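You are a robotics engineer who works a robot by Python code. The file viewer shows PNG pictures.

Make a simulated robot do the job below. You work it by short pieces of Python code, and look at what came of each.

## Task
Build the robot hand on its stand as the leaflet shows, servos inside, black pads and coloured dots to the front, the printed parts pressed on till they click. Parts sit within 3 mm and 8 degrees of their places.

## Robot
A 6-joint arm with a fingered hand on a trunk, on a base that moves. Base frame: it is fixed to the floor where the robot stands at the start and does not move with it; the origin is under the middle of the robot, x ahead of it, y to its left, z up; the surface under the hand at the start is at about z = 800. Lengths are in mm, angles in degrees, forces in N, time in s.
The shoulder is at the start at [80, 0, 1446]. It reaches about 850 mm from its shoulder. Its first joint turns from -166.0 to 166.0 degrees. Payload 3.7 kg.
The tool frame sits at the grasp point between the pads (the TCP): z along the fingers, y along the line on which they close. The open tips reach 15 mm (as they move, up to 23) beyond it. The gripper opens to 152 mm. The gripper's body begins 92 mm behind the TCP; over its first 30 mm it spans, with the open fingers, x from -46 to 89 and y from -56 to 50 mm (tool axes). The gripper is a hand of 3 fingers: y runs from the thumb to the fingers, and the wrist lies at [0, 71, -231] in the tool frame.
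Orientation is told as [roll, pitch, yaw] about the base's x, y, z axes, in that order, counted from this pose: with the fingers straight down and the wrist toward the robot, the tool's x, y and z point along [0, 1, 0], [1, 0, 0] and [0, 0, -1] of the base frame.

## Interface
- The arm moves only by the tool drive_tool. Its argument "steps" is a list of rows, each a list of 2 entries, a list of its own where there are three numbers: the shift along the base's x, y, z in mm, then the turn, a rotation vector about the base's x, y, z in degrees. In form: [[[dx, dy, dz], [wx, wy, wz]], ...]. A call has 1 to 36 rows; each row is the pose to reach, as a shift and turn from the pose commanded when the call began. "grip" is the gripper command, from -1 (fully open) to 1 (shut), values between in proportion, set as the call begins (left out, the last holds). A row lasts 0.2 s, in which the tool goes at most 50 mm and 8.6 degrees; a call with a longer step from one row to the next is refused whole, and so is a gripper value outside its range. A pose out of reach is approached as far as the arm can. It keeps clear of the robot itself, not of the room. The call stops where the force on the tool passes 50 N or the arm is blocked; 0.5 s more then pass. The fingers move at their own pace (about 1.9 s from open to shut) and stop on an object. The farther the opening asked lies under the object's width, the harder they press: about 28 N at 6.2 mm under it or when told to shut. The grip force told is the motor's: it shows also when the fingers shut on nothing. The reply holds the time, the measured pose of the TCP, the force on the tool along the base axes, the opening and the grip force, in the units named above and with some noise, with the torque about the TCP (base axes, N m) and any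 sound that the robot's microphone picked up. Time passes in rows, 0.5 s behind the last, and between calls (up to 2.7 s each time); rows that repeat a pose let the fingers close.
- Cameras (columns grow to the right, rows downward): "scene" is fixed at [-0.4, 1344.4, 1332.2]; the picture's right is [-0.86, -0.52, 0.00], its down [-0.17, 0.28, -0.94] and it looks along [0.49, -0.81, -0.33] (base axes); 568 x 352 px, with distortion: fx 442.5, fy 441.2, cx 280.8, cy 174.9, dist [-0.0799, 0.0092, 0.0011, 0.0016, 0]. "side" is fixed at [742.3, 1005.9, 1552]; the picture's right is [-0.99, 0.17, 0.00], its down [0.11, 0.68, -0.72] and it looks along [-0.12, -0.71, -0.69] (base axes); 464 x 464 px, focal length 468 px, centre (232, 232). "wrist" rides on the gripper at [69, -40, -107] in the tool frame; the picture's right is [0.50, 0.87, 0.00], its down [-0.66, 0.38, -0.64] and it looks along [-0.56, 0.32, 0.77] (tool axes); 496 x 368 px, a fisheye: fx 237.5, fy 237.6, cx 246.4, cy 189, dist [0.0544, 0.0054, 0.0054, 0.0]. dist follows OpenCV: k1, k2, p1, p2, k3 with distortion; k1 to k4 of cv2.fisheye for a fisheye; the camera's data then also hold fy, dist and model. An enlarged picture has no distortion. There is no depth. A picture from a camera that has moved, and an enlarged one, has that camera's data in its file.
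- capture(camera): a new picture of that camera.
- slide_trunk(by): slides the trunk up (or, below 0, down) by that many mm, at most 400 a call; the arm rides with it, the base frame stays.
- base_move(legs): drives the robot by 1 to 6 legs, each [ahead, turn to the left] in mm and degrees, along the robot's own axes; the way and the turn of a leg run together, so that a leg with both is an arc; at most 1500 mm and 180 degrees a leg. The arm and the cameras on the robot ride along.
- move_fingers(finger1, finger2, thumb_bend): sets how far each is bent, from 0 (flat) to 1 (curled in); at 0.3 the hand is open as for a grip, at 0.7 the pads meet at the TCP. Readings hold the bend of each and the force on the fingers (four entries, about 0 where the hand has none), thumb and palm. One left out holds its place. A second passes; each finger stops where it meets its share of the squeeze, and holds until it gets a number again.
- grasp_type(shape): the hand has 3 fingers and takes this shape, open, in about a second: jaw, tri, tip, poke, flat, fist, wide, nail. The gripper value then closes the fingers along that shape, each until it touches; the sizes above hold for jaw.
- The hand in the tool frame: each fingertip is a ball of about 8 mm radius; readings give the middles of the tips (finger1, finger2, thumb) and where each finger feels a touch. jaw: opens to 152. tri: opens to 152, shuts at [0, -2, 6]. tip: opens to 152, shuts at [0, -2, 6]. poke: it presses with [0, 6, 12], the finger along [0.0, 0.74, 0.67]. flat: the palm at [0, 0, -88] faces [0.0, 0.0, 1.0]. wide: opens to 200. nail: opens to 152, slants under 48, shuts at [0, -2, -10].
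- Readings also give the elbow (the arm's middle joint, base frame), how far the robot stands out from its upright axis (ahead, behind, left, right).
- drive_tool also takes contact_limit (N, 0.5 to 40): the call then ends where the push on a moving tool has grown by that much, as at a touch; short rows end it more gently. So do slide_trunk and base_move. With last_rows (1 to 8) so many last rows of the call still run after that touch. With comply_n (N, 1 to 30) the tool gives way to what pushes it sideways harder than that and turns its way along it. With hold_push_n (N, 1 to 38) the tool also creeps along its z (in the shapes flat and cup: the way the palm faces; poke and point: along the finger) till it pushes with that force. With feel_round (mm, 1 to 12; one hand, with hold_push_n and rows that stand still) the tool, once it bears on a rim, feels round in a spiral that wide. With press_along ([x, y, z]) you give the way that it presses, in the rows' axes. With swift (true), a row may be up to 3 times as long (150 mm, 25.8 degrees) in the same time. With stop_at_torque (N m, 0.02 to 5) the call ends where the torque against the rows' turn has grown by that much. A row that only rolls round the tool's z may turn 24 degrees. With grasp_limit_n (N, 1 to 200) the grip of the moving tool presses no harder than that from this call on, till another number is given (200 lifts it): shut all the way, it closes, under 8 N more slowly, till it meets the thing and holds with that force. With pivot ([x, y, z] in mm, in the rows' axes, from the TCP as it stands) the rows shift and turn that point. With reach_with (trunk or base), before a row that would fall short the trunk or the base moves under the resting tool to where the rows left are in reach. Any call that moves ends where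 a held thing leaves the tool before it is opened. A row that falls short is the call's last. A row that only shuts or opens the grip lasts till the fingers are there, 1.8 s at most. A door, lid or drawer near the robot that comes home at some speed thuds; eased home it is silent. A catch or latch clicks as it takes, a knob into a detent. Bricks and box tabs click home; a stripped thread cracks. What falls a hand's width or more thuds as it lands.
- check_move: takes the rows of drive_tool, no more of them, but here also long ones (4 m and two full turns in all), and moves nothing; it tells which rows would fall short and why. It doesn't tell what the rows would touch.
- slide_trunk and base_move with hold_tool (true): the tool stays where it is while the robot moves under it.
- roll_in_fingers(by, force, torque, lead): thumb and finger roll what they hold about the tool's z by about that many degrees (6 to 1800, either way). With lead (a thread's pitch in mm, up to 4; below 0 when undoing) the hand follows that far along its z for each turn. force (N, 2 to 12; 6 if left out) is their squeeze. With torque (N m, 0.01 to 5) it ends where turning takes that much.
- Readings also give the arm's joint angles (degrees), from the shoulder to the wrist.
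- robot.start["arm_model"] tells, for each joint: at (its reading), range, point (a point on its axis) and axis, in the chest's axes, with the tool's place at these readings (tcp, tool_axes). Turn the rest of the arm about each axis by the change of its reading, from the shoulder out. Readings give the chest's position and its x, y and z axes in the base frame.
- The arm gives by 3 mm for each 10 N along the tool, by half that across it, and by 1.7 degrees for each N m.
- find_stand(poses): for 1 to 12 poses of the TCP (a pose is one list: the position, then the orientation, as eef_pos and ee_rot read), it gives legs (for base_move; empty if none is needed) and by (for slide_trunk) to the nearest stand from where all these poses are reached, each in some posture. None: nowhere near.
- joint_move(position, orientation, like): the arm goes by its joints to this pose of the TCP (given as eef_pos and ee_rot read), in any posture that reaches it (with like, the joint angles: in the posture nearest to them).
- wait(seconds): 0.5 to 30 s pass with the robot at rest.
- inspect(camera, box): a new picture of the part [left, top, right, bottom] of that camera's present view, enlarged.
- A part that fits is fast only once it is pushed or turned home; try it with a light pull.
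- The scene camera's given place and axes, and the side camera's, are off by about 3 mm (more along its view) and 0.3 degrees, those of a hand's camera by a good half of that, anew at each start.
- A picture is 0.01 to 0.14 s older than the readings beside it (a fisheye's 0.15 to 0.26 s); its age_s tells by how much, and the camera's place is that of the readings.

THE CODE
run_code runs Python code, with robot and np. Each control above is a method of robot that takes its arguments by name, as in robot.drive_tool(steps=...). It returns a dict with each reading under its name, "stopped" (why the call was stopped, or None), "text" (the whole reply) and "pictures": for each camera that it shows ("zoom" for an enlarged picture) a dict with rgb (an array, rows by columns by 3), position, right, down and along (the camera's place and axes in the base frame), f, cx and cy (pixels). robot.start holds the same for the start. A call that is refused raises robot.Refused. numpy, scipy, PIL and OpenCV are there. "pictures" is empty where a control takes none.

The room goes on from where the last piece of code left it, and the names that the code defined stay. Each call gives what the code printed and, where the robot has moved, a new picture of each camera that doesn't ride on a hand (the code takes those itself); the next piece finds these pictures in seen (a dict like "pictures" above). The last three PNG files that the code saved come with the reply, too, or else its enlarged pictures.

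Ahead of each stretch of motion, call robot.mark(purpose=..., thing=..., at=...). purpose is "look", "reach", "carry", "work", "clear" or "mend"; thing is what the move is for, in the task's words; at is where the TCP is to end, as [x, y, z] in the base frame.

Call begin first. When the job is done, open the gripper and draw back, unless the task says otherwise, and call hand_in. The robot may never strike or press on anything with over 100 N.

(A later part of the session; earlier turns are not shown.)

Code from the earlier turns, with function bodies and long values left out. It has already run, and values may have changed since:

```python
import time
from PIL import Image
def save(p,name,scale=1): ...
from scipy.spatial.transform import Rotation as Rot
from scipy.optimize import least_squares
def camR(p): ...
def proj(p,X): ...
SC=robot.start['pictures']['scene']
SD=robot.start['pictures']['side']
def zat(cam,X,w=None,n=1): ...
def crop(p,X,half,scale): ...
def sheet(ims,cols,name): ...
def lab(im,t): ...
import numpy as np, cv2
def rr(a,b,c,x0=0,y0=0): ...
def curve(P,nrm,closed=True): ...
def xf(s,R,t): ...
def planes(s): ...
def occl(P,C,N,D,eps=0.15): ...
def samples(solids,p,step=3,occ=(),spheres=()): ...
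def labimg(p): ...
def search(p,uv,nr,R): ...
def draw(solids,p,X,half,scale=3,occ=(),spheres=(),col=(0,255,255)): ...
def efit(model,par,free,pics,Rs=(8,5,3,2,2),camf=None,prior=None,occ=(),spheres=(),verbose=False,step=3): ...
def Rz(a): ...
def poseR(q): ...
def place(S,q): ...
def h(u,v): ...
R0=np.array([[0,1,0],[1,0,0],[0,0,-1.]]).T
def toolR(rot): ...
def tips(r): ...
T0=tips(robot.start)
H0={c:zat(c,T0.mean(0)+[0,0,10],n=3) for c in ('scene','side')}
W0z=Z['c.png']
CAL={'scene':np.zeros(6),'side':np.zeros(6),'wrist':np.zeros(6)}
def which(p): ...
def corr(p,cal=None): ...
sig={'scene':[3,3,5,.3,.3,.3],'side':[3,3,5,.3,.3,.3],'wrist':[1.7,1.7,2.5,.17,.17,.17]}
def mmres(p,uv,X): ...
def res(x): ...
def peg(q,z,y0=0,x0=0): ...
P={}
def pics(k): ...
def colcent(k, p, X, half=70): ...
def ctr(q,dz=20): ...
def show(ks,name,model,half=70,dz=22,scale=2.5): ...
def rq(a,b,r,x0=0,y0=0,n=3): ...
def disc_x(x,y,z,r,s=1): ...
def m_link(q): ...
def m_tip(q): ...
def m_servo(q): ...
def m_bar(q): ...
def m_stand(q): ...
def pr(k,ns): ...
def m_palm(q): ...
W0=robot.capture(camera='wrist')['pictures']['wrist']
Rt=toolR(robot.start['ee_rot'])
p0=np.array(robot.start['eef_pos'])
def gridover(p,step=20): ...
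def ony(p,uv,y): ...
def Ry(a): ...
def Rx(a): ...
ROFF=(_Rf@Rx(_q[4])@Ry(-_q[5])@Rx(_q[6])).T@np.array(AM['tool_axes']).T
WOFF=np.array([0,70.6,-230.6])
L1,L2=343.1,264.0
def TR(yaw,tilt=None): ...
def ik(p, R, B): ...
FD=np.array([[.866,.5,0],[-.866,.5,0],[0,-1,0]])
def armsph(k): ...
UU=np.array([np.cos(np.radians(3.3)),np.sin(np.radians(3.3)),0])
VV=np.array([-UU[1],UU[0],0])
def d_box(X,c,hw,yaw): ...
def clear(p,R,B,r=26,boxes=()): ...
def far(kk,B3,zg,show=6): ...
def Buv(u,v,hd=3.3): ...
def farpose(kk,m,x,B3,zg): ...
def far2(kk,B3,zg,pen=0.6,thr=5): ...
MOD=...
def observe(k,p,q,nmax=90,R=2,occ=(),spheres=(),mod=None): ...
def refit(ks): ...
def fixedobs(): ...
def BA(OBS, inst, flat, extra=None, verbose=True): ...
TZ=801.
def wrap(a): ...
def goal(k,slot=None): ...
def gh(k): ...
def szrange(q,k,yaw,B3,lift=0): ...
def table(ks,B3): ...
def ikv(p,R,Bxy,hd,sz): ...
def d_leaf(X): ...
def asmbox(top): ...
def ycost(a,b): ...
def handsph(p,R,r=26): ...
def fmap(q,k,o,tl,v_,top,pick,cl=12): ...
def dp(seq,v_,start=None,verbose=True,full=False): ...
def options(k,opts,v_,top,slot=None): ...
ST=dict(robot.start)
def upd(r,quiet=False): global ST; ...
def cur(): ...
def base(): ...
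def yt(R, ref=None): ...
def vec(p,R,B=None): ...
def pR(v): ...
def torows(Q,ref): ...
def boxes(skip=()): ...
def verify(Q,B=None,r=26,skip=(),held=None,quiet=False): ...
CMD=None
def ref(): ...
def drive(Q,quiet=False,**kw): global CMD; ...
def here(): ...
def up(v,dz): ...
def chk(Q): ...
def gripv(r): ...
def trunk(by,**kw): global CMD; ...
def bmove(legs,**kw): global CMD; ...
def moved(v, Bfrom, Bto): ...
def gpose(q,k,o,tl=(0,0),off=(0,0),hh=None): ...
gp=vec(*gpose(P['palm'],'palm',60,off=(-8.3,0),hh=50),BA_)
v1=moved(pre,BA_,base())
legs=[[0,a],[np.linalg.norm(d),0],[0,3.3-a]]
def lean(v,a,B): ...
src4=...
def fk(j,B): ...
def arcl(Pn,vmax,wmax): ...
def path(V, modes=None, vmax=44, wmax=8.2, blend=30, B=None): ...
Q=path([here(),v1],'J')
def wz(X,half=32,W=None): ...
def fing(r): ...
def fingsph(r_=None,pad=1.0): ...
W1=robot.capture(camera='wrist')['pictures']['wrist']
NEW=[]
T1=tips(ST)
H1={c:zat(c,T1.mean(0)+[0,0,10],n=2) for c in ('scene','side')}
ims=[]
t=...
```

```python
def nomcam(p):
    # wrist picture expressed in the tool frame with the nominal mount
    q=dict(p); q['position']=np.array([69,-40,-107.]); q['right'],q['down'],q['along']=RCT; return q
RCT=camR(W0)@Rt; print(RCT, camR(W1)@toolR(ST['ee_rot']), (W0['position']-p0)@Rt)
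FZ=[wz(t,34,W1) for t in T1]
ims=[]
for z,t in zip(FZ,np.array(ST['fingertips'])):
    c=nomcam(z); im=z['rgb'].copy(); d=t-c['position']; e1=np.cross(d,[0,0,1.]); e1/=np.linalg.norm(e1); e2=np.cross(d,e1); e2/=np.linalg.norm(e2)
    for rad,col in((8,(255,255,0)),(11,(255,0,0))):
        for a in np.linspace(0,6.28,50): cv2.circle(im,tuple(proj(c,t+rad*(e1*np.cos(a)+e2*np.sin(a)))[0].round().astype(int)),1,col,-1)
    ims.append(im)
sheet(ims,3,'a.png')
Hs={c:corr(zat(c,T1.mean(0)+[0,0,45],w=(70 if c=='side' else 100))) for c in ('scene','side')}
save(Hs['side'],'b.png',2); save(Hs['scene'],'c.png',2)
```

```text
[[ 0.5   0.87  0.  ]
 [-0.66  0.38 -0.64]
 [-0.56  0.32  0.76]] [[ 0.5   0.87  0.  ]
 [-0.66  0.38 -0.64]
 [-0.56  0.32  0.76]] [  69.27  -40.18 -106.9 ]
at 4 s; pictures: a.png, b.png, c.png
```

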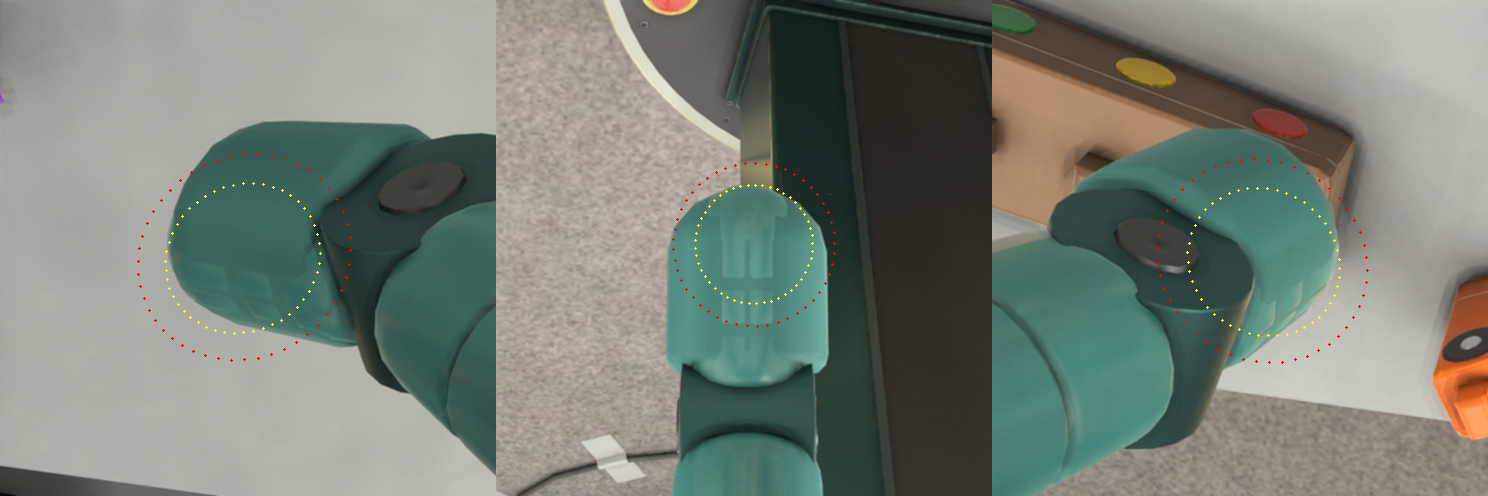

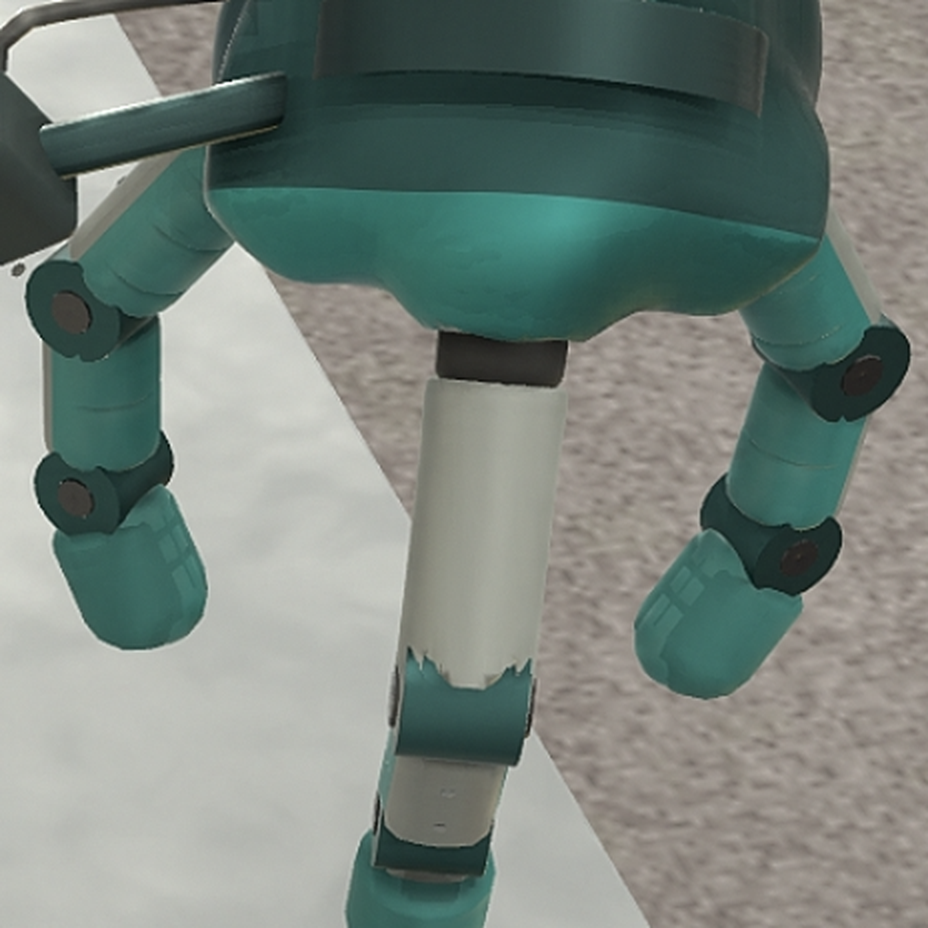

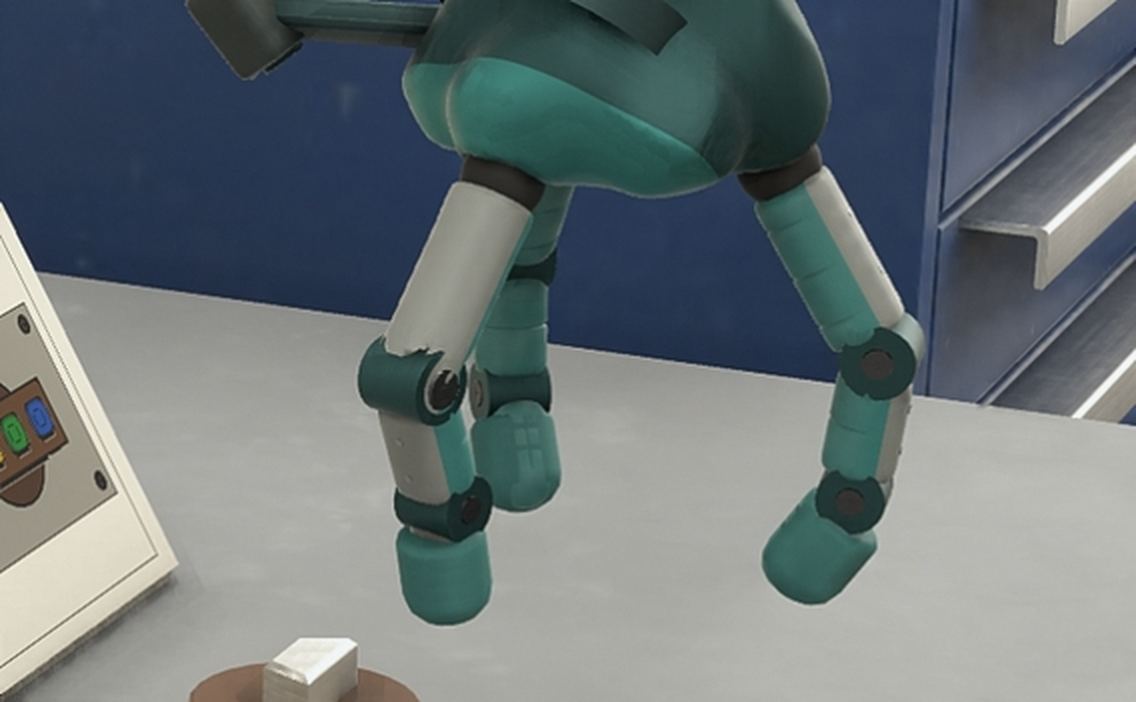

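```python
src5=r'''
RCN=np.array([[0.5,0.866,0],[-0.6626,0.3826,-0.6439],[-0.5576,0.3219,0.7651]]); RCN=camR(dict(right=RCN[0],down=RCN[1],along=RCN[2]))
MNT=np.zeros(6)
def mount(m=None):
    m=MNT if m is None else m; return np.array([69.3,-40,-107.])+m[:3], RCN@Rot.from_rotvec(np.radians(m[3:])).as_matrix().T
def wcam(z,p,R,m=None):
    t,Rc=mount(m); q=dict(z); q['position']=p+R@t; q['right'],q['down'],q['along']=Rc@R.T; return q
def dpose(s,d): return s['p']+d[:3], Rot.from_rotvec(np.radians(d[3:])).as_matrix()@s['R']
def obs2(k,p,c,q,nmax=90,R=2,occ=(),spheres=(),mod=None,sid=None):
    c['_lab']=labimg(p); S=(mod or MOD[k])(q); A,B,T,uv,nr=samples(S,c,3,occ,spheres)
    if len(A)<10: return None
    m,w=search(c,uv,nr,R); V=np.vstack([s['V'] for s in S]); X=V[A]*(1-T[:,None])+V[B]*T[:,None]
    XL=(X-[q['x'],q['y'],q['z']])@poseR(q); i=np.where(w>0.3)[0]
    if len(i)>nmax: i=i[np.linspace(0,len(i)-1,nmax).astype(int)]
    return dict(k=k,p=p,X=XL[i],m=m[i],n=nr[i],w=w[i],sid=sid)
def BA2(OBS,inst,STS,DISC,verbose=True):
    global TZ,MNT
    names=[k for k in inst if any(o['k']==k for o in OBS)]; x0=[CAL['scene'],CAL['side'],MNT,[TZ,9.5]]; idx={}; n=20
    for k in names: q=inst[k]; idx[k]=np.arange(n,n+3); n+=3; x0.append([q['x'],q['y'],q['yaw']])
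    for i,s in enumerate(STS): idx[i]=np.arange(n,n+10); n+=10; x0+=[s['d'],s['J']]
    x0=np.concatenate(x0)
    def cam(p,sid,x):
        return wcam(p,*dpose(STS[sid],x[idx[sid][:6]]),x[12:18]) if which(p)=='wrist' else corr(p,dict(scene=x[:6],side=x[6:12]))
    def ores(o,x):
        c=cam(o['p'],o.get('sid'),x); v=x[idx[o['k']]]; X=o['X']@Rz(v[2]).T+[v[0],v[1],x[18]]; d=np.linalg.norm(X.mean(0)-c['position'])/c['f']
        r=((proj(c,X)-o['m'])*o['n']).sum(1)*d/0.2; r=np.sign(r)*np.sqrt(np.log1p(r*r)); return r*np.sqrt(o['w']*12/len(r))
    def dres(o,x):
        sid,p,f,j,uv=o; c=cam(p,sid,x); pp,R=dpose(STS[sid],x[idx[sid][:6]]); r_,z_=x[idx[sid][6+2*j:8+2*j]]; X=pp+R@(FD[f]*r_+[0,0,z_]); l=R@np.cross([0,0,1.],FD[f])
        X=X+l*np.sign(l@(c['position']-X))*x[19]; return mmres(c,uv,X)/0.35
    def pri(_,x):
        r=[x[:6]/sig['scene'],x[6:12]/sig['side'],x[12:18]/[1.8,1.8,2,.17,.17,.17]]
        for i,s in enumerate(STS): r+=[x[idx[i][:6]]/[1.2,1.2,1.0,.25,.25,.25],(x[idx[i][6:]]-s['J0'])/4]
        r.append([(np.hypot(84-x[idx[0][6]],6-x[idx[0][7]])-23)/1.5]); return np.concatenate(r)
    T=[(ores,o,list(range(19))+list(idx[o['k']])+(list(idx[o['sid']][:6]) if o.get('sid') is not None else [])) for o in OBS]+[(dres,o,list(range(20))+list(idx[o[0]])) for o in DISC]+[(pri,None,range(n))]
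    def fun(x): return np.concatenate([f(o,x) for f,o,_ in T])
    def jac(x):
        Js=[]
        for f,o,dp in T:
            r0=f(o,x); J=np.zeros((len(r0),n))
            for j in dp: y=x.copy(); y[j]+=1e-4; J[:,j]=(f(o,y)-r0)/1e-4
            Js.append(J)
        return np.vstack(Js)
    s=least_squares(fun,x0,jac=jac,method='lm',max_nfev=20); x=s.x; CAL['scene'],CAL['side'],MNT,TZ=x[:6],x[6:12],x[12:18],x[18]
    for k in names: v=x[idx[k]]; inst[k].update(x=v[0],y=v[1],yaw=v[2],z=TZ)
    for i,t in enumerate(STS): t['d']=x[idx[i][:6]]; t['J']=x[idx[i][6:]]
    sd=np.sqrt(np.diag(np.linalg.pinv(s.jac.T@s.jac)))
    if verbose:
        print('scene',x[:6],'side',x[6:12],'\nmount',MNT,'sd',sd[12:18],'TZ',x[18:20],'cost',round(s.cost,1))
        for i,t in enumerate(STS): print(i,'true',dpose(t,t['d'])[0],'d',t['d'],'J',t['J'])
        print('disc res',[round(float(np.linalg.norm(dres(o,x))*.35),1) for o in DISC])
def stcam(z,sid): return wcam(z,*dpose(STS[sid],STS[sid]['d']))
def camfit(z,c,models,spheres=(),Rs=(14,8,5,3),free=('dx','dy','dz')):
    # shift a group of world models to fit picture z seen by camera c
    def mod(q): return [xf(s,np.eye(3),np.array([q['dx'],q['dy'],q['dz']])) for s in models]
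    return efit(mod,dict(dx=0,dy=0,dz=0),list(free),[c],Rs=Rs,spheres=spheres,prior={k:(0,3) for k in free})
'''
exec(src5); open('lib5.py','w').write(src5)
def mkst(r,J0): return dict(p=np.array(r['eef_pos'],float),R=toolR(r['ee_rot']),d=np.zeros(6),J=np.array(J0,float),J0=np.array(J0,float),r=r)
STS=[mkst(robot.start,[81,-17,69.5,-49]),mkst(ST,[63,-14,67,-49])]
def raw(c): 
    q=dict(c); b=SC if np.linalg.norm(c['position']-SC['position'])<20 else SD
    for k in('position','right','down','along'): q[k]=b[k]
    return q
hs1,hc1=raw(Hs['side']),raw(Hs['scene'])
DISC=[(1,hs1,0,1,h(72,311)),(1,hs1,0,0,h(75,497)),(1,hs1,1,1,h(862,374)),(1,hs1,1,0,h(799,557)),
 (1,hc1,1,1,h(877,364)),(1,hc1,1,0,h(850,502)),(1,hc1,2,1,h(446,388)),(1,hc1,2,0,h(470,509)),
 (1,FZ[0],0,0,(421,187)),(1,FZ[2],2,0,(165,244)),(1,W1,2,1,h(157,314)),(1,W1,0,1,h(821,319)),
 (0,W0,2,1,h(151,314)),(0,W0,2,0,h(185,213)),(0,W0,0,1,h(843,319)),(0,W0,0,0,h(799,215)),
 (0,H0['side'],2,0,h(868,421)),(0,H0['side'],2,1,h(824,286)),(0,H0['side'],0,0,h(378,649)),(0,H0['side'],0,1,h(405,470)),(0,H0['side'],1,0,h(191,290)),(0,H0['side'],1,1,h(224,170)),
 (0,crop(H0['scene'],T0[0],50,4),0,0,(345,101)),(0,crop(H0['scene'],T0[2],50,4),2,0,(255,105))]
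WP=[('stand',W0z,0)]+[(k,z,1) for k,z in NEW]
def wristobs(WP,Rs=(10,6,4)):
    o=[]
    for k,z,sid in WP:
        c=stcam(z,sid); sp=fingsph(STS[sid]['r'],4); q=efit(MOD[k],P[k],['x','y'],[c],Rs=Rs,spheres=sp)
        o.append(obs2(k,z,c,q,150 if k in('stand','bar','palm') else 80,3,spheres=sp,sid=sid))
    return [a for a in o if a]
for it in range(2):
    OBS=fixedobs(); BA2(OBS+wristobs(WP),P,STS,DISC)
print('commanded 1:',CMD[0],'wrist given',W1['position'],'fit',stcam(W1,1)['position'],'| 0:',W0['position'],stcam(W0,0)['position'])
for k in('stand','palm','bar','s1'): pr(k,['x','y','z','yaw'])
```

```text
scene [-3.97  0.98  2.12  0.28 -0.22  0.13] side [-3.21 -1.48 -4.88  0.06  0.18 -0.08] 
mount [-2.77 -0.48  1.1  -0.29  0.13 -0.09] sd [0.23 0.27 0.97 0.1  0.1  0.08] TZ [800.06   9.64] cost 445.1
0 true [537.36  12.04 922.67] d [-1.44  0.04 -0.93  0.02  0.1  -0.3 ] J [ 81.62 -17.05  69.92 -49.9 ]
1 true [435.31 252.54 935.7 ] d [ 0.41 -0.16  0.8   0.43  0.06  0.02] J [ 60.33 -14.8   67.44 -48.22]
disc res [0.9, 1.9, 0.6, 1.4, 1.4, 2.6, 1.4, 2.6, 2.4, 5.0, 2.8, 0.9, 1.0, 1.1, 0.1, 1.3, 0.5, 0.4, 0.7, 0.4, 0.6, 0.5, 0.3, 0.4]
scene [-4.01  0.98  2.05  0.29 -0.22  0.13] side [-3.2  -1.42 -4.92  0.06  0.18 -0.08] 
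mount [-2.78 -0.5   1.1  -0.29  0.13 -0.1 ] sd [0.23 0.27 0.97 0.1  0.1  0.08] TZ [800.07   9.63] cost 441.5
0 true [537.36  12.02 922.68] d [-1.44  0.02 -0.92  0.01  0.09 -0.28] J [ 81.63 -17.05  69.93 -49.9 ]
1 true [435.3  252.55 935.7 ] d [ 0.4  -0.15  0.8   0.43  0.06  0.01] J [ 60.33 -14.8   67.44 -48.22]
disc res [0.9, 1.9, 0.6, 1.4, 1.4, 2.6, 1.3, 2.6, 2.4, 5.0, 2.8, 0.9, 1.0, 1.1, 0.1, 1.3, 0.4, 0.4, 0.7, 0.4, 0.6, 0.5, 0.3, 0.4]
commanded 1: [437.73 250.83 935.33] wrist given [ 513.5  270.1 1043.4] fit [ 510.45  270.81 1042.01] | 0: [ 498.5   81.2 1030.5] [ 497.23   78.64 1028.66]
stand x=547.4 y=176.8 z=800.1 yaw=183.0 [   0.59    0.6  1315.  ]
palm x=618.5 y=525.9 z=800.1 yaw=-163.9 [   0.18    0.91 1200.  ]
bar x=405.0 y=372.3 z=800.1 yaw=-9.6 [  0.23   0.96 679.  ]
s1 x=449.9 y=237.2 z=800.1 yaw=52.0 [  0.23   0.97 175.  ]
at 4 s; pictures: none, as the robot has not moved
```

```python
src5=src5.replace("idx[i]=np.arange(n,n+10); n+=10","idx[i]=np.arange(n,n+18); n+=18").replace("r_,z_=x[idx[sid][6+2*j:8+2*j]]","r_,z_=x[idx[sid][6+4*f+2*j:8+4*f+2*j]]")
src5=src5.replace("        r.append([(np.hypot(84-x[idx[0][6]],6-x[idx[0][7]])-23)/1.5]); return np.concatenate(r)",
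"""        L3=[];L2_=[];L1_=[]
        for i,s in enumerate(STS):
            J=x[idx[i][6:]].reshape(3,4); t=np.array(s['r']['fingertips']); rt=(t*FD).sum(1)
            L3+=list(np.hypot(rt-J[:,0],t[:,2]-J[:,1])); L2_+=list(np.hypot(J[:,0]-J[:,2],J[:,1]-J[:,3])); L1_+=list(np.hypot(J[:,2]-36,J[:,3]+100))
            r.append((J[:,2]-J[:,2].mean())/(.4 if i==0 else 1.5))
            if i==0: r.append((J[:,0]-J[:,0].mean())/.6)
        L3=np.array(L3); r+=[(L3-L3.mean())/.6,[(L3.mean()-23)/1.5],(np.array(L2_)-np.mean(L2_))/.2,(np.array(L1_)-np.mean(L1_))/.25]
        return np.concatenate(r)""")
m_=MNT.copy(); exec(src5); open('lib5.py','w').write(src5); MNT=m_
for s in STS: s['J']=np.tile(s['J'],3); s['J0']=s['J'].copy()
for it in range(2):
    OBS=fixedobs(); BA2(OBS+wristobs(WP),P,STS,DISC,verbose=it==1)
print('commanded 1:',CMD[0],'wrist given',W1['position'],'fit',stcam(W1,1)['position'],'| 0:',W0['position'],stcam(W0,0)['position'])
for k in('stand','palm','bar','s1'): pr(k,['x','y','z','yaw'])
```

```text
scene [-4.57  0.36  1.19  0.27 -0.18  0.12] side [-3.72 -0.77 -4.78  0.12  0.22 -0.09] 
mount [-2.69  1.13  0.52  0.1   0.06 -0.11] sd [0.24 0.32 0.8  0.11 0.11 0.09] TZ [800.11   8.98] cost 170.5
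0 true [537.18  11.69 922.69] d [-1.62 -0.31 -0.91 -0.11 -0.08 -0.05] J [ 81.2  -17.13  70.03 -50.36  81.23 -17.13  69.85 -50.17  81.91 -17.28  69.8  -49.96]
1 true [435.32 252.76 935.66] d [ 0.42  0.06  0.76  0.06  0.12 -0.02] J [ 62.69 -13.62  67.04 -48.3   62.69 -13.45  67.01 -48.26  55.83 -16.75  68.55 -49.32]
disc res [0.3, 0.3, 0.3, 0.1, 0.2, 0.3, 0.8, 0.7, 0.3, 0.4, 0.7, 0.2, 0.5, 0.3, 0.2, 0.4, 0.3, 0.2, 0.6, 0.5, 0.1, 0.1, 0.2, 0.2]
commanded 1: [437.73 250.83 935.33] wrist given [ 513.5  270.1 1043.4] fit [ 510.18  270.1  1042.34] | 0: [ 498.5   81.2 1030.5] [ 498.11   78.47 1028.99]
stand x=547.0 y=176.1 z=800.1 yaw=183.1 [   0.59    0.6  1315.  ]
palm x=618.3 y=525.7 z=800.1 yaw=-164.0 [   0.18    0.91 1200.  ]
bar x=404.6 y=371.9 z=800.1 yaw=-9.6 [  0.23   0.96 679.  ]
s1 x=449.5 y=236.6 z=800.1 yaw=52.1 [  0.23   0.97 175.  ]
at 4 s; pictures: none, as the robot has not moved
```

```python
robot.mark(purpose='reach',thing='palm',at=gp[:3].round().tolist())
r=bmove(legs); print(r['text'])
```

```text
t=11.1 pos=[625.1, 534.8, 936.2] rot=[0.0, 0.0, -103.7] F=[-0.4, -0.6, 0.7] T=[0.02, -0.05, 0.01] w=83.2 gf=0.0 stop=None {}
base [ 204.2  256.8    3.7 1446.4] uv [219. 245.]
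time: 11.1
eef_pos: [625.1, 534.8, 936.2]
ee_rot: [0.0, 0.0, -103.7]
force: [-0.4, -0.6, 0.7]
ft_torque: [0.02, -0.05, 0.01]
gripper_width: 83.2
gripper_force: 0.0
shape: jaw
bend: [0.48, 0.48, 0.48]
finger forces: [0.0, 0.0, 0.0, 0.0, 0.1, 0.0]
fingertips: [[43.2, 25.3, 5.2], [-42.5, 25.5, 7.0], [-0.2, -50.2, 6.0]]
joint angles: [-28.7, 15.0, 0.0, 91.6, 27.3, -77.1, 137.0]
elbow: [387.4, 328.3, 1124.0]
trunk travel left (down, up): [-806.0, 34.0]
robot x, y, heading: [204.6, 256.8, 3.7]
stands out: [544.0, 268.0, 334.0, 304.0]
chest position: [203.8, 256.9, 1446.4]
chest axes: [[0.9981, 0.0623, 0.0], [-0.0623, 0.9981, -0.0004], [0.0, 0.0004, 1.0]]
at 11 s; pictures: scene, side
```

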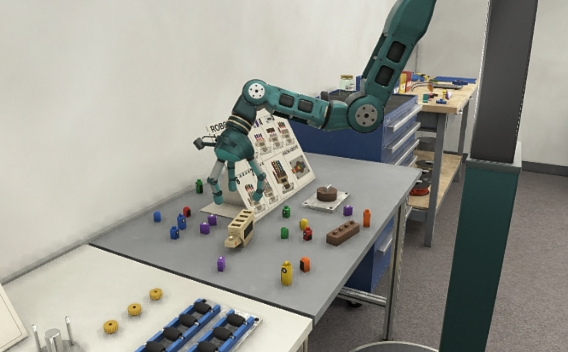

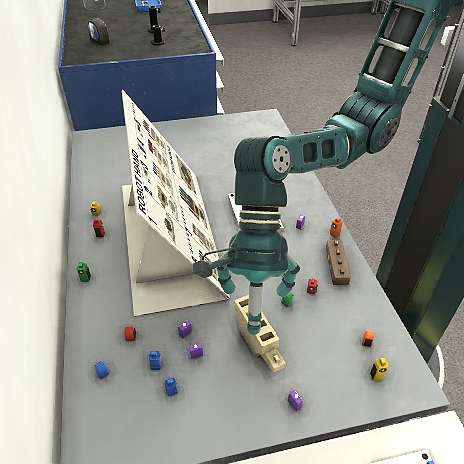

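```python
src6=r'''
def fing(r,f=0):
    t=np.clip((84-r)/34,0,2.1)
    if f==2: return np.array([[36,-100],[70-1.4*t-3*max(t-1,0),-50+.7*t],[r-2.3+8.2*t,-17.2+.5*t+2*max(t-1,0)],[r,6]])
    return np.array([[36,-100],[70-3*t-3*max(t-1,0),-50+1.9*t],[r-2.7+15.4*min(t,1)+6*max(t-1,0),-17.2+3.7*t+2*max(t-1,0)],[r,6]])
def fingsph(r_=None,pad=1.0,pose=None):
    r_=r_ or ST; p,R=pose or (np.array(r_['eef_pos']),toolR(r_['ee_rot'])); out=[]
    for f,(d,t) in enumerate(zip(FD,np.array(r_['fingertips']))):
        F=fing(t@d,f); F[3]+=(F[2]-F[3])*0.08
        for i in range(3):
            for s in np.linspace(0,1,8)[(i>0):]:
                a=F[i]*(1-s)+F[i+1]*s; out.append((p+R@(d*a[0]+[0,0,a[1]]),(13 if i<2 else 10.8)+pad))
    out+=[(p+R@[0,0,-126],48),(p+R@[0,25,-175],36),(p+R@[0,70,-230],38)]
    return out
def handsph(p,R,r=26):
    L=[]
    for f,d in enumerate(FD):
        F=fing(r,f)
        for i in range(3):
            for t in (0,.25,.5,.75,1):
                a=F[i]*(1-t)+F[i+1]*t; L.append(np.r_[d*a[0]+[0,0,a[1]],(11 if i<2 else 10-2*t)])
    for a in np.arange(12)*np.pi/6: L.append([27*np.cos(a),28*np.sin(a),-112,22])
    L+=[[0,0,-125,36],[0,12,-160,34],[0,30,-182,34],[0,50,-207,34],[69,-40,-107,19],[50,-29,-115,14],[0,-35,-140,18]]
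    L=np.array(L,float); L[:,:3]=L[:,:3]@R.T+p; return L
def wzoom(c,X,pts=None,half=None):
    uv=proj(c,np.vstack([s['V'] for s in pts])); lo=uv.min(0)-5; hi=uv.max(0)+5; ce=(lo+hi)/2; hf=max(30,*(hi-lo)/2); hf=min(hf,110)
    b=[int(max(0,ce[0]-hf)),int(max(0,ce[1]-hf)),int(min(496,ce[0]+hf)),int(min(368,ce[1]+hf))]
    return robot.inspect(camera='wrist',box=b)['pictures']['zoom']
def visible(c,sp,kmax=6,skip=()):
    out=[]
    for k,q in P.items():
        if k in skip: continue
        u=proj(c,ctr(q,15))[0]; d=np.linalg.norm(ctr(q,15)-c['position'])
        if d>420 or not(15<u[0]<480 and 12<u[1]<300) or np.hypot(u[0]-246,u[1]-189)>235: continue
        if (np.array(ctr(q,15))@UU>860)!=(c['position']@UU>800) and min(ctr(q,15)@VV,c['position']@VV)<390: continue
        oc=[s for n in P if n!=k and n not in skip and np.linalg.norm(ctr(P[n])-ctr(q))<130 for s in MOD[n](P[n])]
        n1=len(samples(MOD[k](q),c,1,oc,sp)[0]); n0=len(samples(MOD[k](q),c,1)[0])
        if n1>40 and n1>.35*n0: out.append((d,k,oc))
    return sorted(out,key=lambda t:t[0])[:kmax]
def locate(skip=(),extra=(),name=None,only=None,verbose=True,p0R0=None):
    # true tool pose from the hand camera's view of the mapped parts
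    W=robot.capture(camera='wrist')['pictures']['wrist']; p0,R0_=p0R0 or cur(); s0=dict(p=p0,R=R0_); d=np.zeros(6)
    c=wcam(W,p0,R0_); sp=fingsph(ST,1.5,(p0,R0_)); vis=[v for v in visible(c,sp,8,skip) if only is None or v[1] in only][:6]
    if not vis: print('nothing visible'); return p0,R0_,None
    Zs=[wzoom(c,None,MOD[k](P[k])) for _,k,_ in vis]
    for lvl,Rr in ((0,4),(0,2),(1,6),(1,3),(1,2)):
        pp,RR=dpose(s0,d); sp=fingsph(ST,1.5,(pp,RR)); ex=[xf(s,RR,pp) for s in extra]; O=[]
        for (_,k,oc),z in zip(vis,Zs):
            zz=z if lvl else W; o=obs2(k,zz,wcam(zz,pp,RR),P[k],120,Rr,oc+ex,sp)
            if o is not None and len(o['X'])>5: o['XW']=o['X']@poseR(P[k]).T+ctr(P[k],0); O.append(o)
        def res(d):
            pp,RR=dpose(s0,d); r=[d/[1.5,1.5,1.2,.15,.15,.2]]
            for o in O:
                c=wcam(o['p'],pp,RR); e=((proj(c,o['XW'])-o['m'])*o['n']).sum(1)/(Rr*.4); e=np.sign(e)*np.sqrt(np.log1p(e*e)); r.append(e*np.sqrt(o['w']*25/max(len(e),40)))
            return np.concatenate(r)
        s=least_squares(res,d,method='lm',diff_step=None,max_nfev=100); d=s.x
    pp,RR=dpose(s0,d); q=[]
    for o in O:
        c=wcam(o['p'],pp,RR); e=((proj(c,o['XW'])-o['m'])*o['n']).sum(1); q.append(f"{o['k']}:{np.median(np.abs(e))*np.linalg.norm(o['XW'].mean(0)-c['position'])/c['f']:.2f}")
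    if verbose: print('locate d',d.round(2),'true',pp.round(1),' '.join(q))
    if name:
        sp=fingsph(ST,1.5,(pp,RR)); ex=[xf(s,RR,pp) for s in extra]; ims=[]
        for (_,k,oc),z in zip(vis,Zs):
            c=wcam(z,pp,RR); im=z['rgb'].copy(); uv=samples(MOD[k](P[k]),c,6,oc+ex,sp)[3]
            for u in uv: cv2.circle(im,(int(u[0]*16),int(u[1]*16)),14,(0,255,255),-1,cv2.LINE_AA,4)
            ims.append(lab(im,k))
        sheet(ims,3,name)
    return pp,RR,dict(W=W,Z={v[1]:z for v,z in zip(vis,Zs)},r=ST,pose=(pp,RR))
'''
exec(src6); open('lib6.py','w').write(src6)
t0=time.time(); pp,RR,L1_=locate(name='a.png'); print(time.time()-t0); save(L1_['W'],'b.png',2); print(L1_['W']['position'],wcam(L1_['W'],pp,RR)['position'])
```

```text
locate d [ 0.03  0.9  -0.76 -0.08  0.32 -0.11] true [625.1 535.7 935.4] palm:0.14 s2:0.15 g3:0.08 y3:0.10 r2:0.16 o3:0.13
16.602248191833496
[ 701.4  558.2 1042.6] [ 699.69  557.7  1041.47]
at 11 s; pictures: a.png, b.png
```

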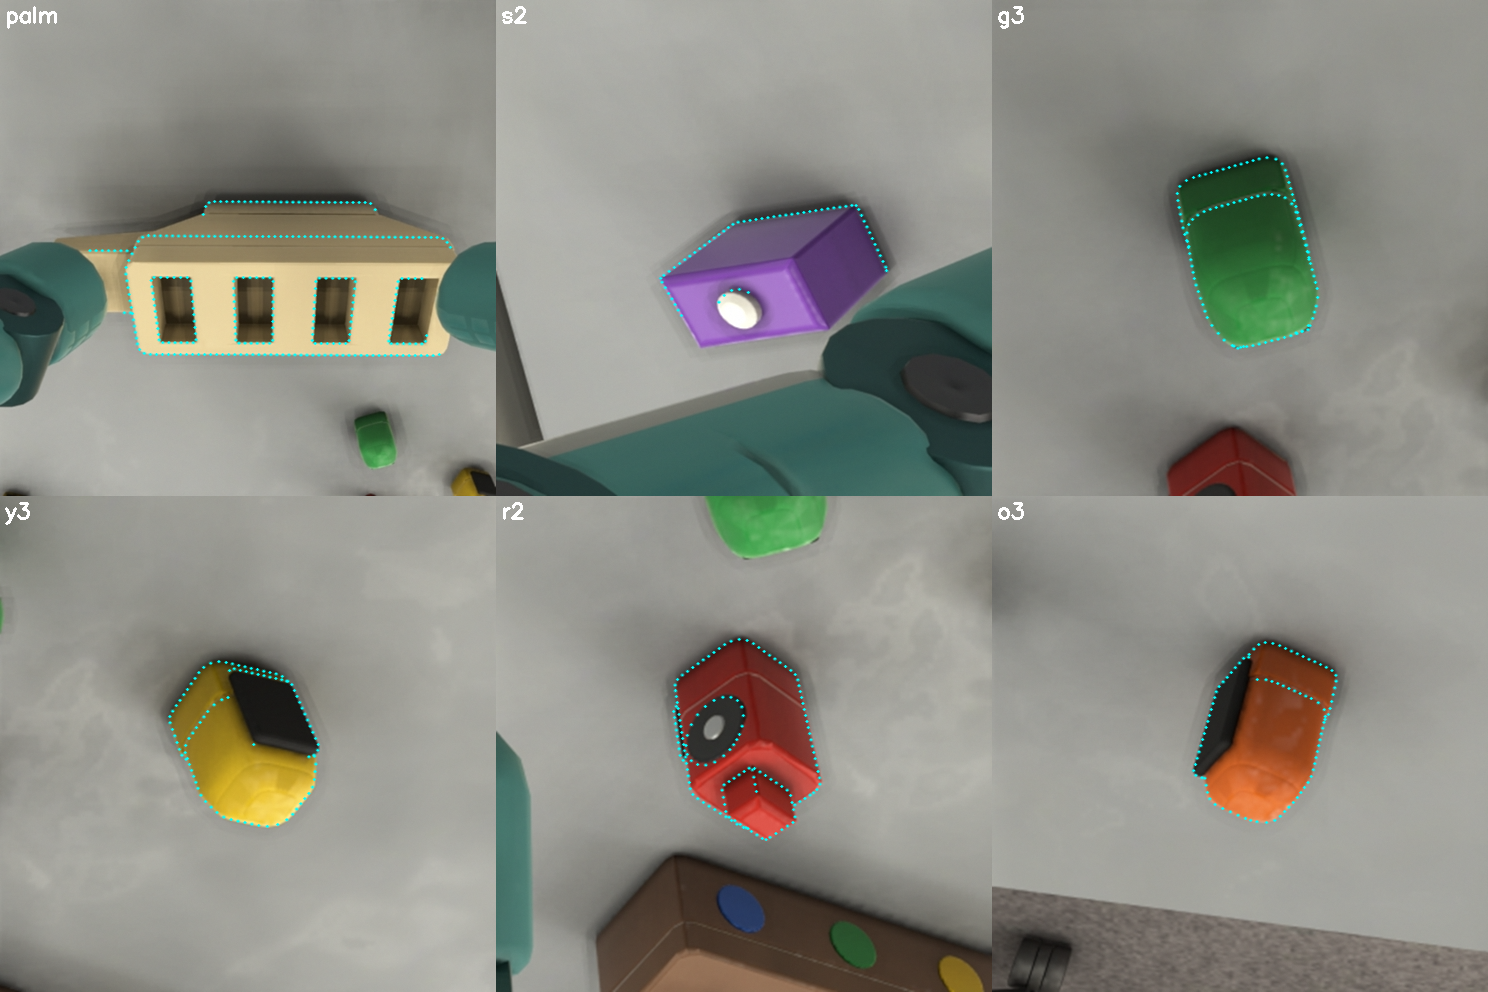

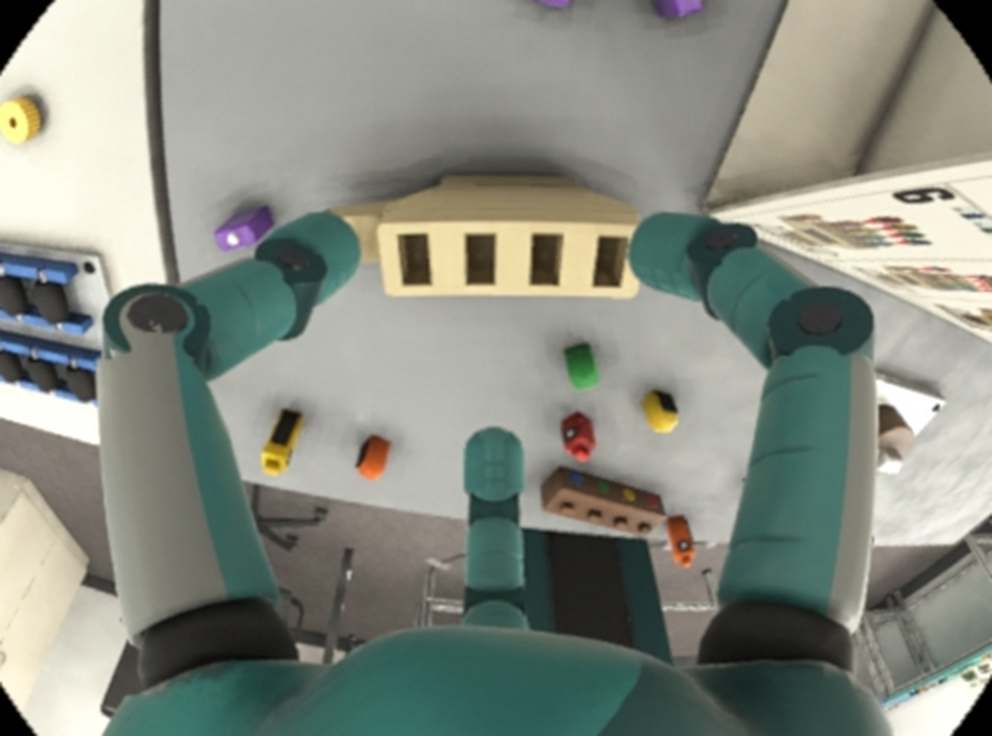

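```python
def gpose(q,k,o,tl=(0,0),off=(0,0),hh=None):
    Rp=poseR(q); R=Rp@TR(o,tl); p=np.array([q['x'],q['y'],q['z']])+Rp@[off[0],off[1],gh(k) if hh is None else hh]-R[:,2]*6; return p,R
def hold(n=2,**kw): return drive(np.array([here()]*n),**kw)
def fstat(): print('tips',ST['fingertips'],'r',np.round((np.array(ST['fingertips'])*FD).sum(1),1),'ff',ST['finger forces'],'bend',ST['bend'],{k:v for k,v in ST.items() if 'touch' in k or 'sound' in k})
CMD=(pp,RR)
gp=vec(*gpose(P['palm'],'palm',60,off=(-8.3,-2),hh=52)); 
Q=path([here(),up(gp,30),gp]); verify(Q,r=50); print(chk(Q))
robot.mark(purpose='reach',thing='palm',at=gp[:3].round().tolist())
drive(Q); print(gp)
hold(1,grip=gripv(30.5)); fstat(); print(ST['text'])
```

```text
4 rows; joint margin (37.3, 0, [-28.0, 15.0, 88.0, 28.0, -73.0, 135.0]) max dj 6 near: {'palm': (8, 2), 'ledge': (14, 3)}
every row is in reach
t=12.3 pos=[624.6, 527.8, 858.9] rot=[0.1, 0.1, -103.6] F=[-0.2, 0.0, 0.2] T=[-0.01, 0.01, 0.02] w=83.2 gf=0.1 stop=None {"joints allow a turn about the tool's z of": [30.0, -110.0]}
[ 625.75  529.88  858.11 -103.97    0.     -0.  ]
t=14.0 pos=[625.8, 529.6, 858.9] rot=[0.2, 0.3, -103.7] F=[1.1, 0.5, 0.1] T=[0.01, 0.0, 0.01] w=44.7 gf=7.7 stop=None {'mean force': [0.19, 0.03, 0.07], 'touch': [[13.4, 12.4, 6.1], [-25.5, 15.2, 6.2], [-4.8, -20.5, 3.3]], "joints allow a turn about the tool's z of": [30.0, -110.0]}
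tips [[18.3, 9.1, 2.1], [-28.3, 17.2, 5.9], [0.6, -23.0, 3.3]] r [20.4 33.1 23. ] ff [10.7, 18.6, 0.0, 0.1, 8.5, 0.0] bend [0.65, 0.57, 0.59] {'touch': [[13.4, 12.4, 6.1], [-25.5, 15.2, 6.2], [-4.8, -20.5, 3.3]]}
time: 14.0
eef_pos: [625.8, 529.6, 858.9]
ee_rot: [0.2, 0.3, -103.7]
force: [1.1, 0.5, 0.1]
mean force: [0.19, 0.03, 0.07]
ft_torque: [0.01, 0.0, 0.01]
gripper_width: 44.7
gripper_force: 7.7
shape: jaw
bend: [0.65, 0.57, 0.59]
finger forces: [10.7, 18.6, 0.0, 0.1, 8.5, 0.0]
fingertips: [[18.3, 9.1, 2.1], [-28.3, 17.2, 5.9], [0.6, -23.0, 3.3]]
touch: [[13.4, 12.4, 6.1], [-25.5, 15.2, 6.2], [-4.8, -20.5, 3.3]]
joint angles: [-27.8, 14.1, 0.0, 76.2, 30.7, -63.0, 127.6]
elbow: [383.5, 322.5, 1124.3]
joints allow a turn about the tool's z of: [30.0, -110.0]
trunk travel left (down, up): [-806.0, 34.0]
robot x, y, heading: [204.6, 256.8, 3.7]
stands out: [543.0, 268.0, 316.0, 304.0]
chest position: [203.8, 256.4, 1446.4]
chest axes: [[0.998, 0.0629, 0.0], [-0.0629, 0.998, 0.0], [0.0, 0.0, 1.0]]
at 14 s; pictures: scene, side
```

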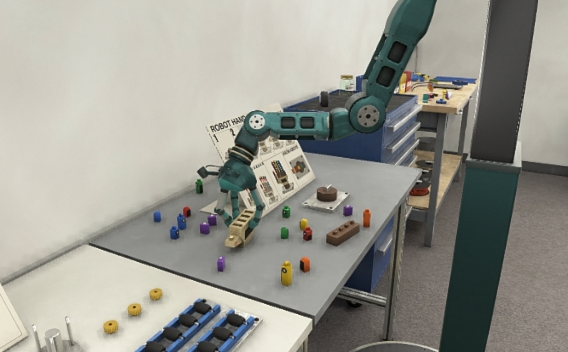

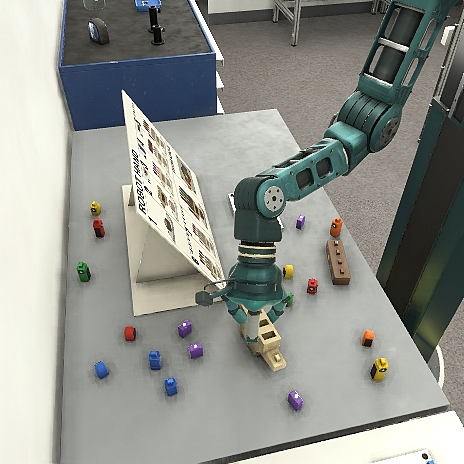

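```python
FLIP=R0  # part upright in an upright tool at yaw 0
def rel(q,pose):
    p,R=pose; return R.T@(np.array([q['x'],q['y'],q['z']])-p), R.T@poseR(q)
def unrel(t,Rr,pose,base_q):
    p,R=pose; X=p+R@t; M=R@Rr; z=M[:,2]; ax=np.cross([0,0,1.],z); s=np.linalg.norm(ax); tl=ax/max(s,1e-12)*np.degrees(np.arctan2(s,z[2])); N=Rot.from_rotvec(-np.radians(tl)).as_matrix()@M
    return dict(base_q,x=X[0],y=X[1],z=X[2],tx=tl[0],ty=tl[1],yaw=np.degrees(np.arctan2(N[1,0],N[0,0])))
def vq(q): return ' '.join(f"{n}={q.get(n,0):.1f}" for n in('x','y','z','yaw','tx','ty'))+f" q={np.round(q.get('_q',0),2)}"
def overlay(S,c,sp=(),oc=(),step=6):
    im=c['rgb'].copy()
    for u in samples(S,c,step,oc,sp)[3]: cv2.circle(im,(int(u[0]*16),int(u[1]*16)),12,(0,255,255),-1,cv2.LINE_AA,4)
    return im
pp,RR,L=locate(skip=('palm',)); sp=fingsph(ST,1.5,(pp,RR)); c=wcam(L['W'],pp,RR)
z=wcam(wzoom(c,None,m_palm(P['palm'])),pp,RR); zs=corr(zat('side',ctr(P['palm'],35)+[0,15,0],w=85)); zc=corr(zat('scene',ctr(P['palm'],35)))
q=dict(P['palm'],tx=0,ty=0); q['x']-=3;q['y']-=1
q=efit(m_palm,q,['x','y','z','yaw','tx','ty'],[z,zs,zc],Rs=(10,7,4,3,2),spheres=sp); print(vq(q),'|',vq(P['palm'])); print(rel(q,(pp,RR)))
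sheet([cv2.resize(overlay(m_palm(q),a,sp),None,fx=1.3,fy=1.3) for a in (z,zs,zc)],3,'a.png'); save(L['W'],'b.png',2)
```

```text
locate d [-0.7   0.68 -0.49 -0.27  0.29  0.04] true [625.1 530.3 858.4] g3:0.10 y3:0.11 r2:0.17 o3:0.12 bar:0.14
x=618.1 y=525.1 z=801.2 yaw=-165.4 tx=0.8 ty=-3.8 q=[   0.22    0.9  1232.  ] | x=618.3 y=525.7 z=800.1 yaw=-164.0 tx=0.0 ty=0.0 q=[   0.18    0.91 1200.  ]
(array([-5.57,  6.65, 57.26]), array([[-0.88,  0.47, -0.06],
       [ 0.47,  0.88,  0.03],
       [ 0.07, -0.  , -1.  ]]))
at 14 s; pictures: b.png
```

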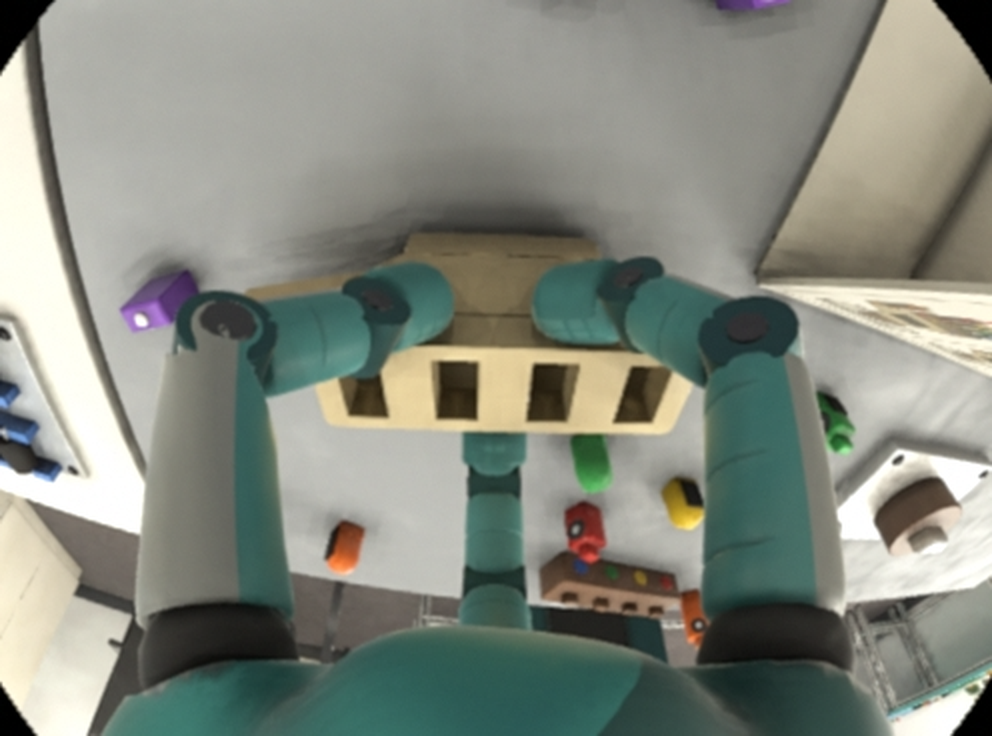

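```python
sheet([overlay(m_palm(q),a,sp) for a in (z,zs,zc)],3,'a.png')
zs2=corr(zat('side',pp+[0,0,25],w=70)); zc2=corr(zat('scene',pp+[0,0,25],w=90))
def skel(c,pose,r_=None):
    r_=r_ or ST; im=cv2.resize(c['rgb'],None,fx=2,fy=2,interpolation=cv2.INTER_CUBIC); p,R=pose
    for f,(d,t) in enumerate(zip(FD,np.array(r_['fingertips']))):
        F=fing(t@d,f); F[3,1]=t[2]; X=np.array([p+R@(d*a[0]+[0,0,a[1]]) for a in F]); u=proj(c,X)*2+.5
        cv2.polylines(im,[u.round().astype(np.int32)],False,(255,0,0),1); cv2.circle(im,tuple(u[3].round().astype(int)),int(16*c['f']/np.linalg.norm(X[3]-c['position'])),(255,255,0),1)
    return im
Image.fromarray(skel(zs2,(pp,RR))).save('b.png'); Image.fromarray(skel(zc2,(pp,RR))).save('c.png')
```

```text
at 14 s; pictures: a.png, b.png, c.png
```

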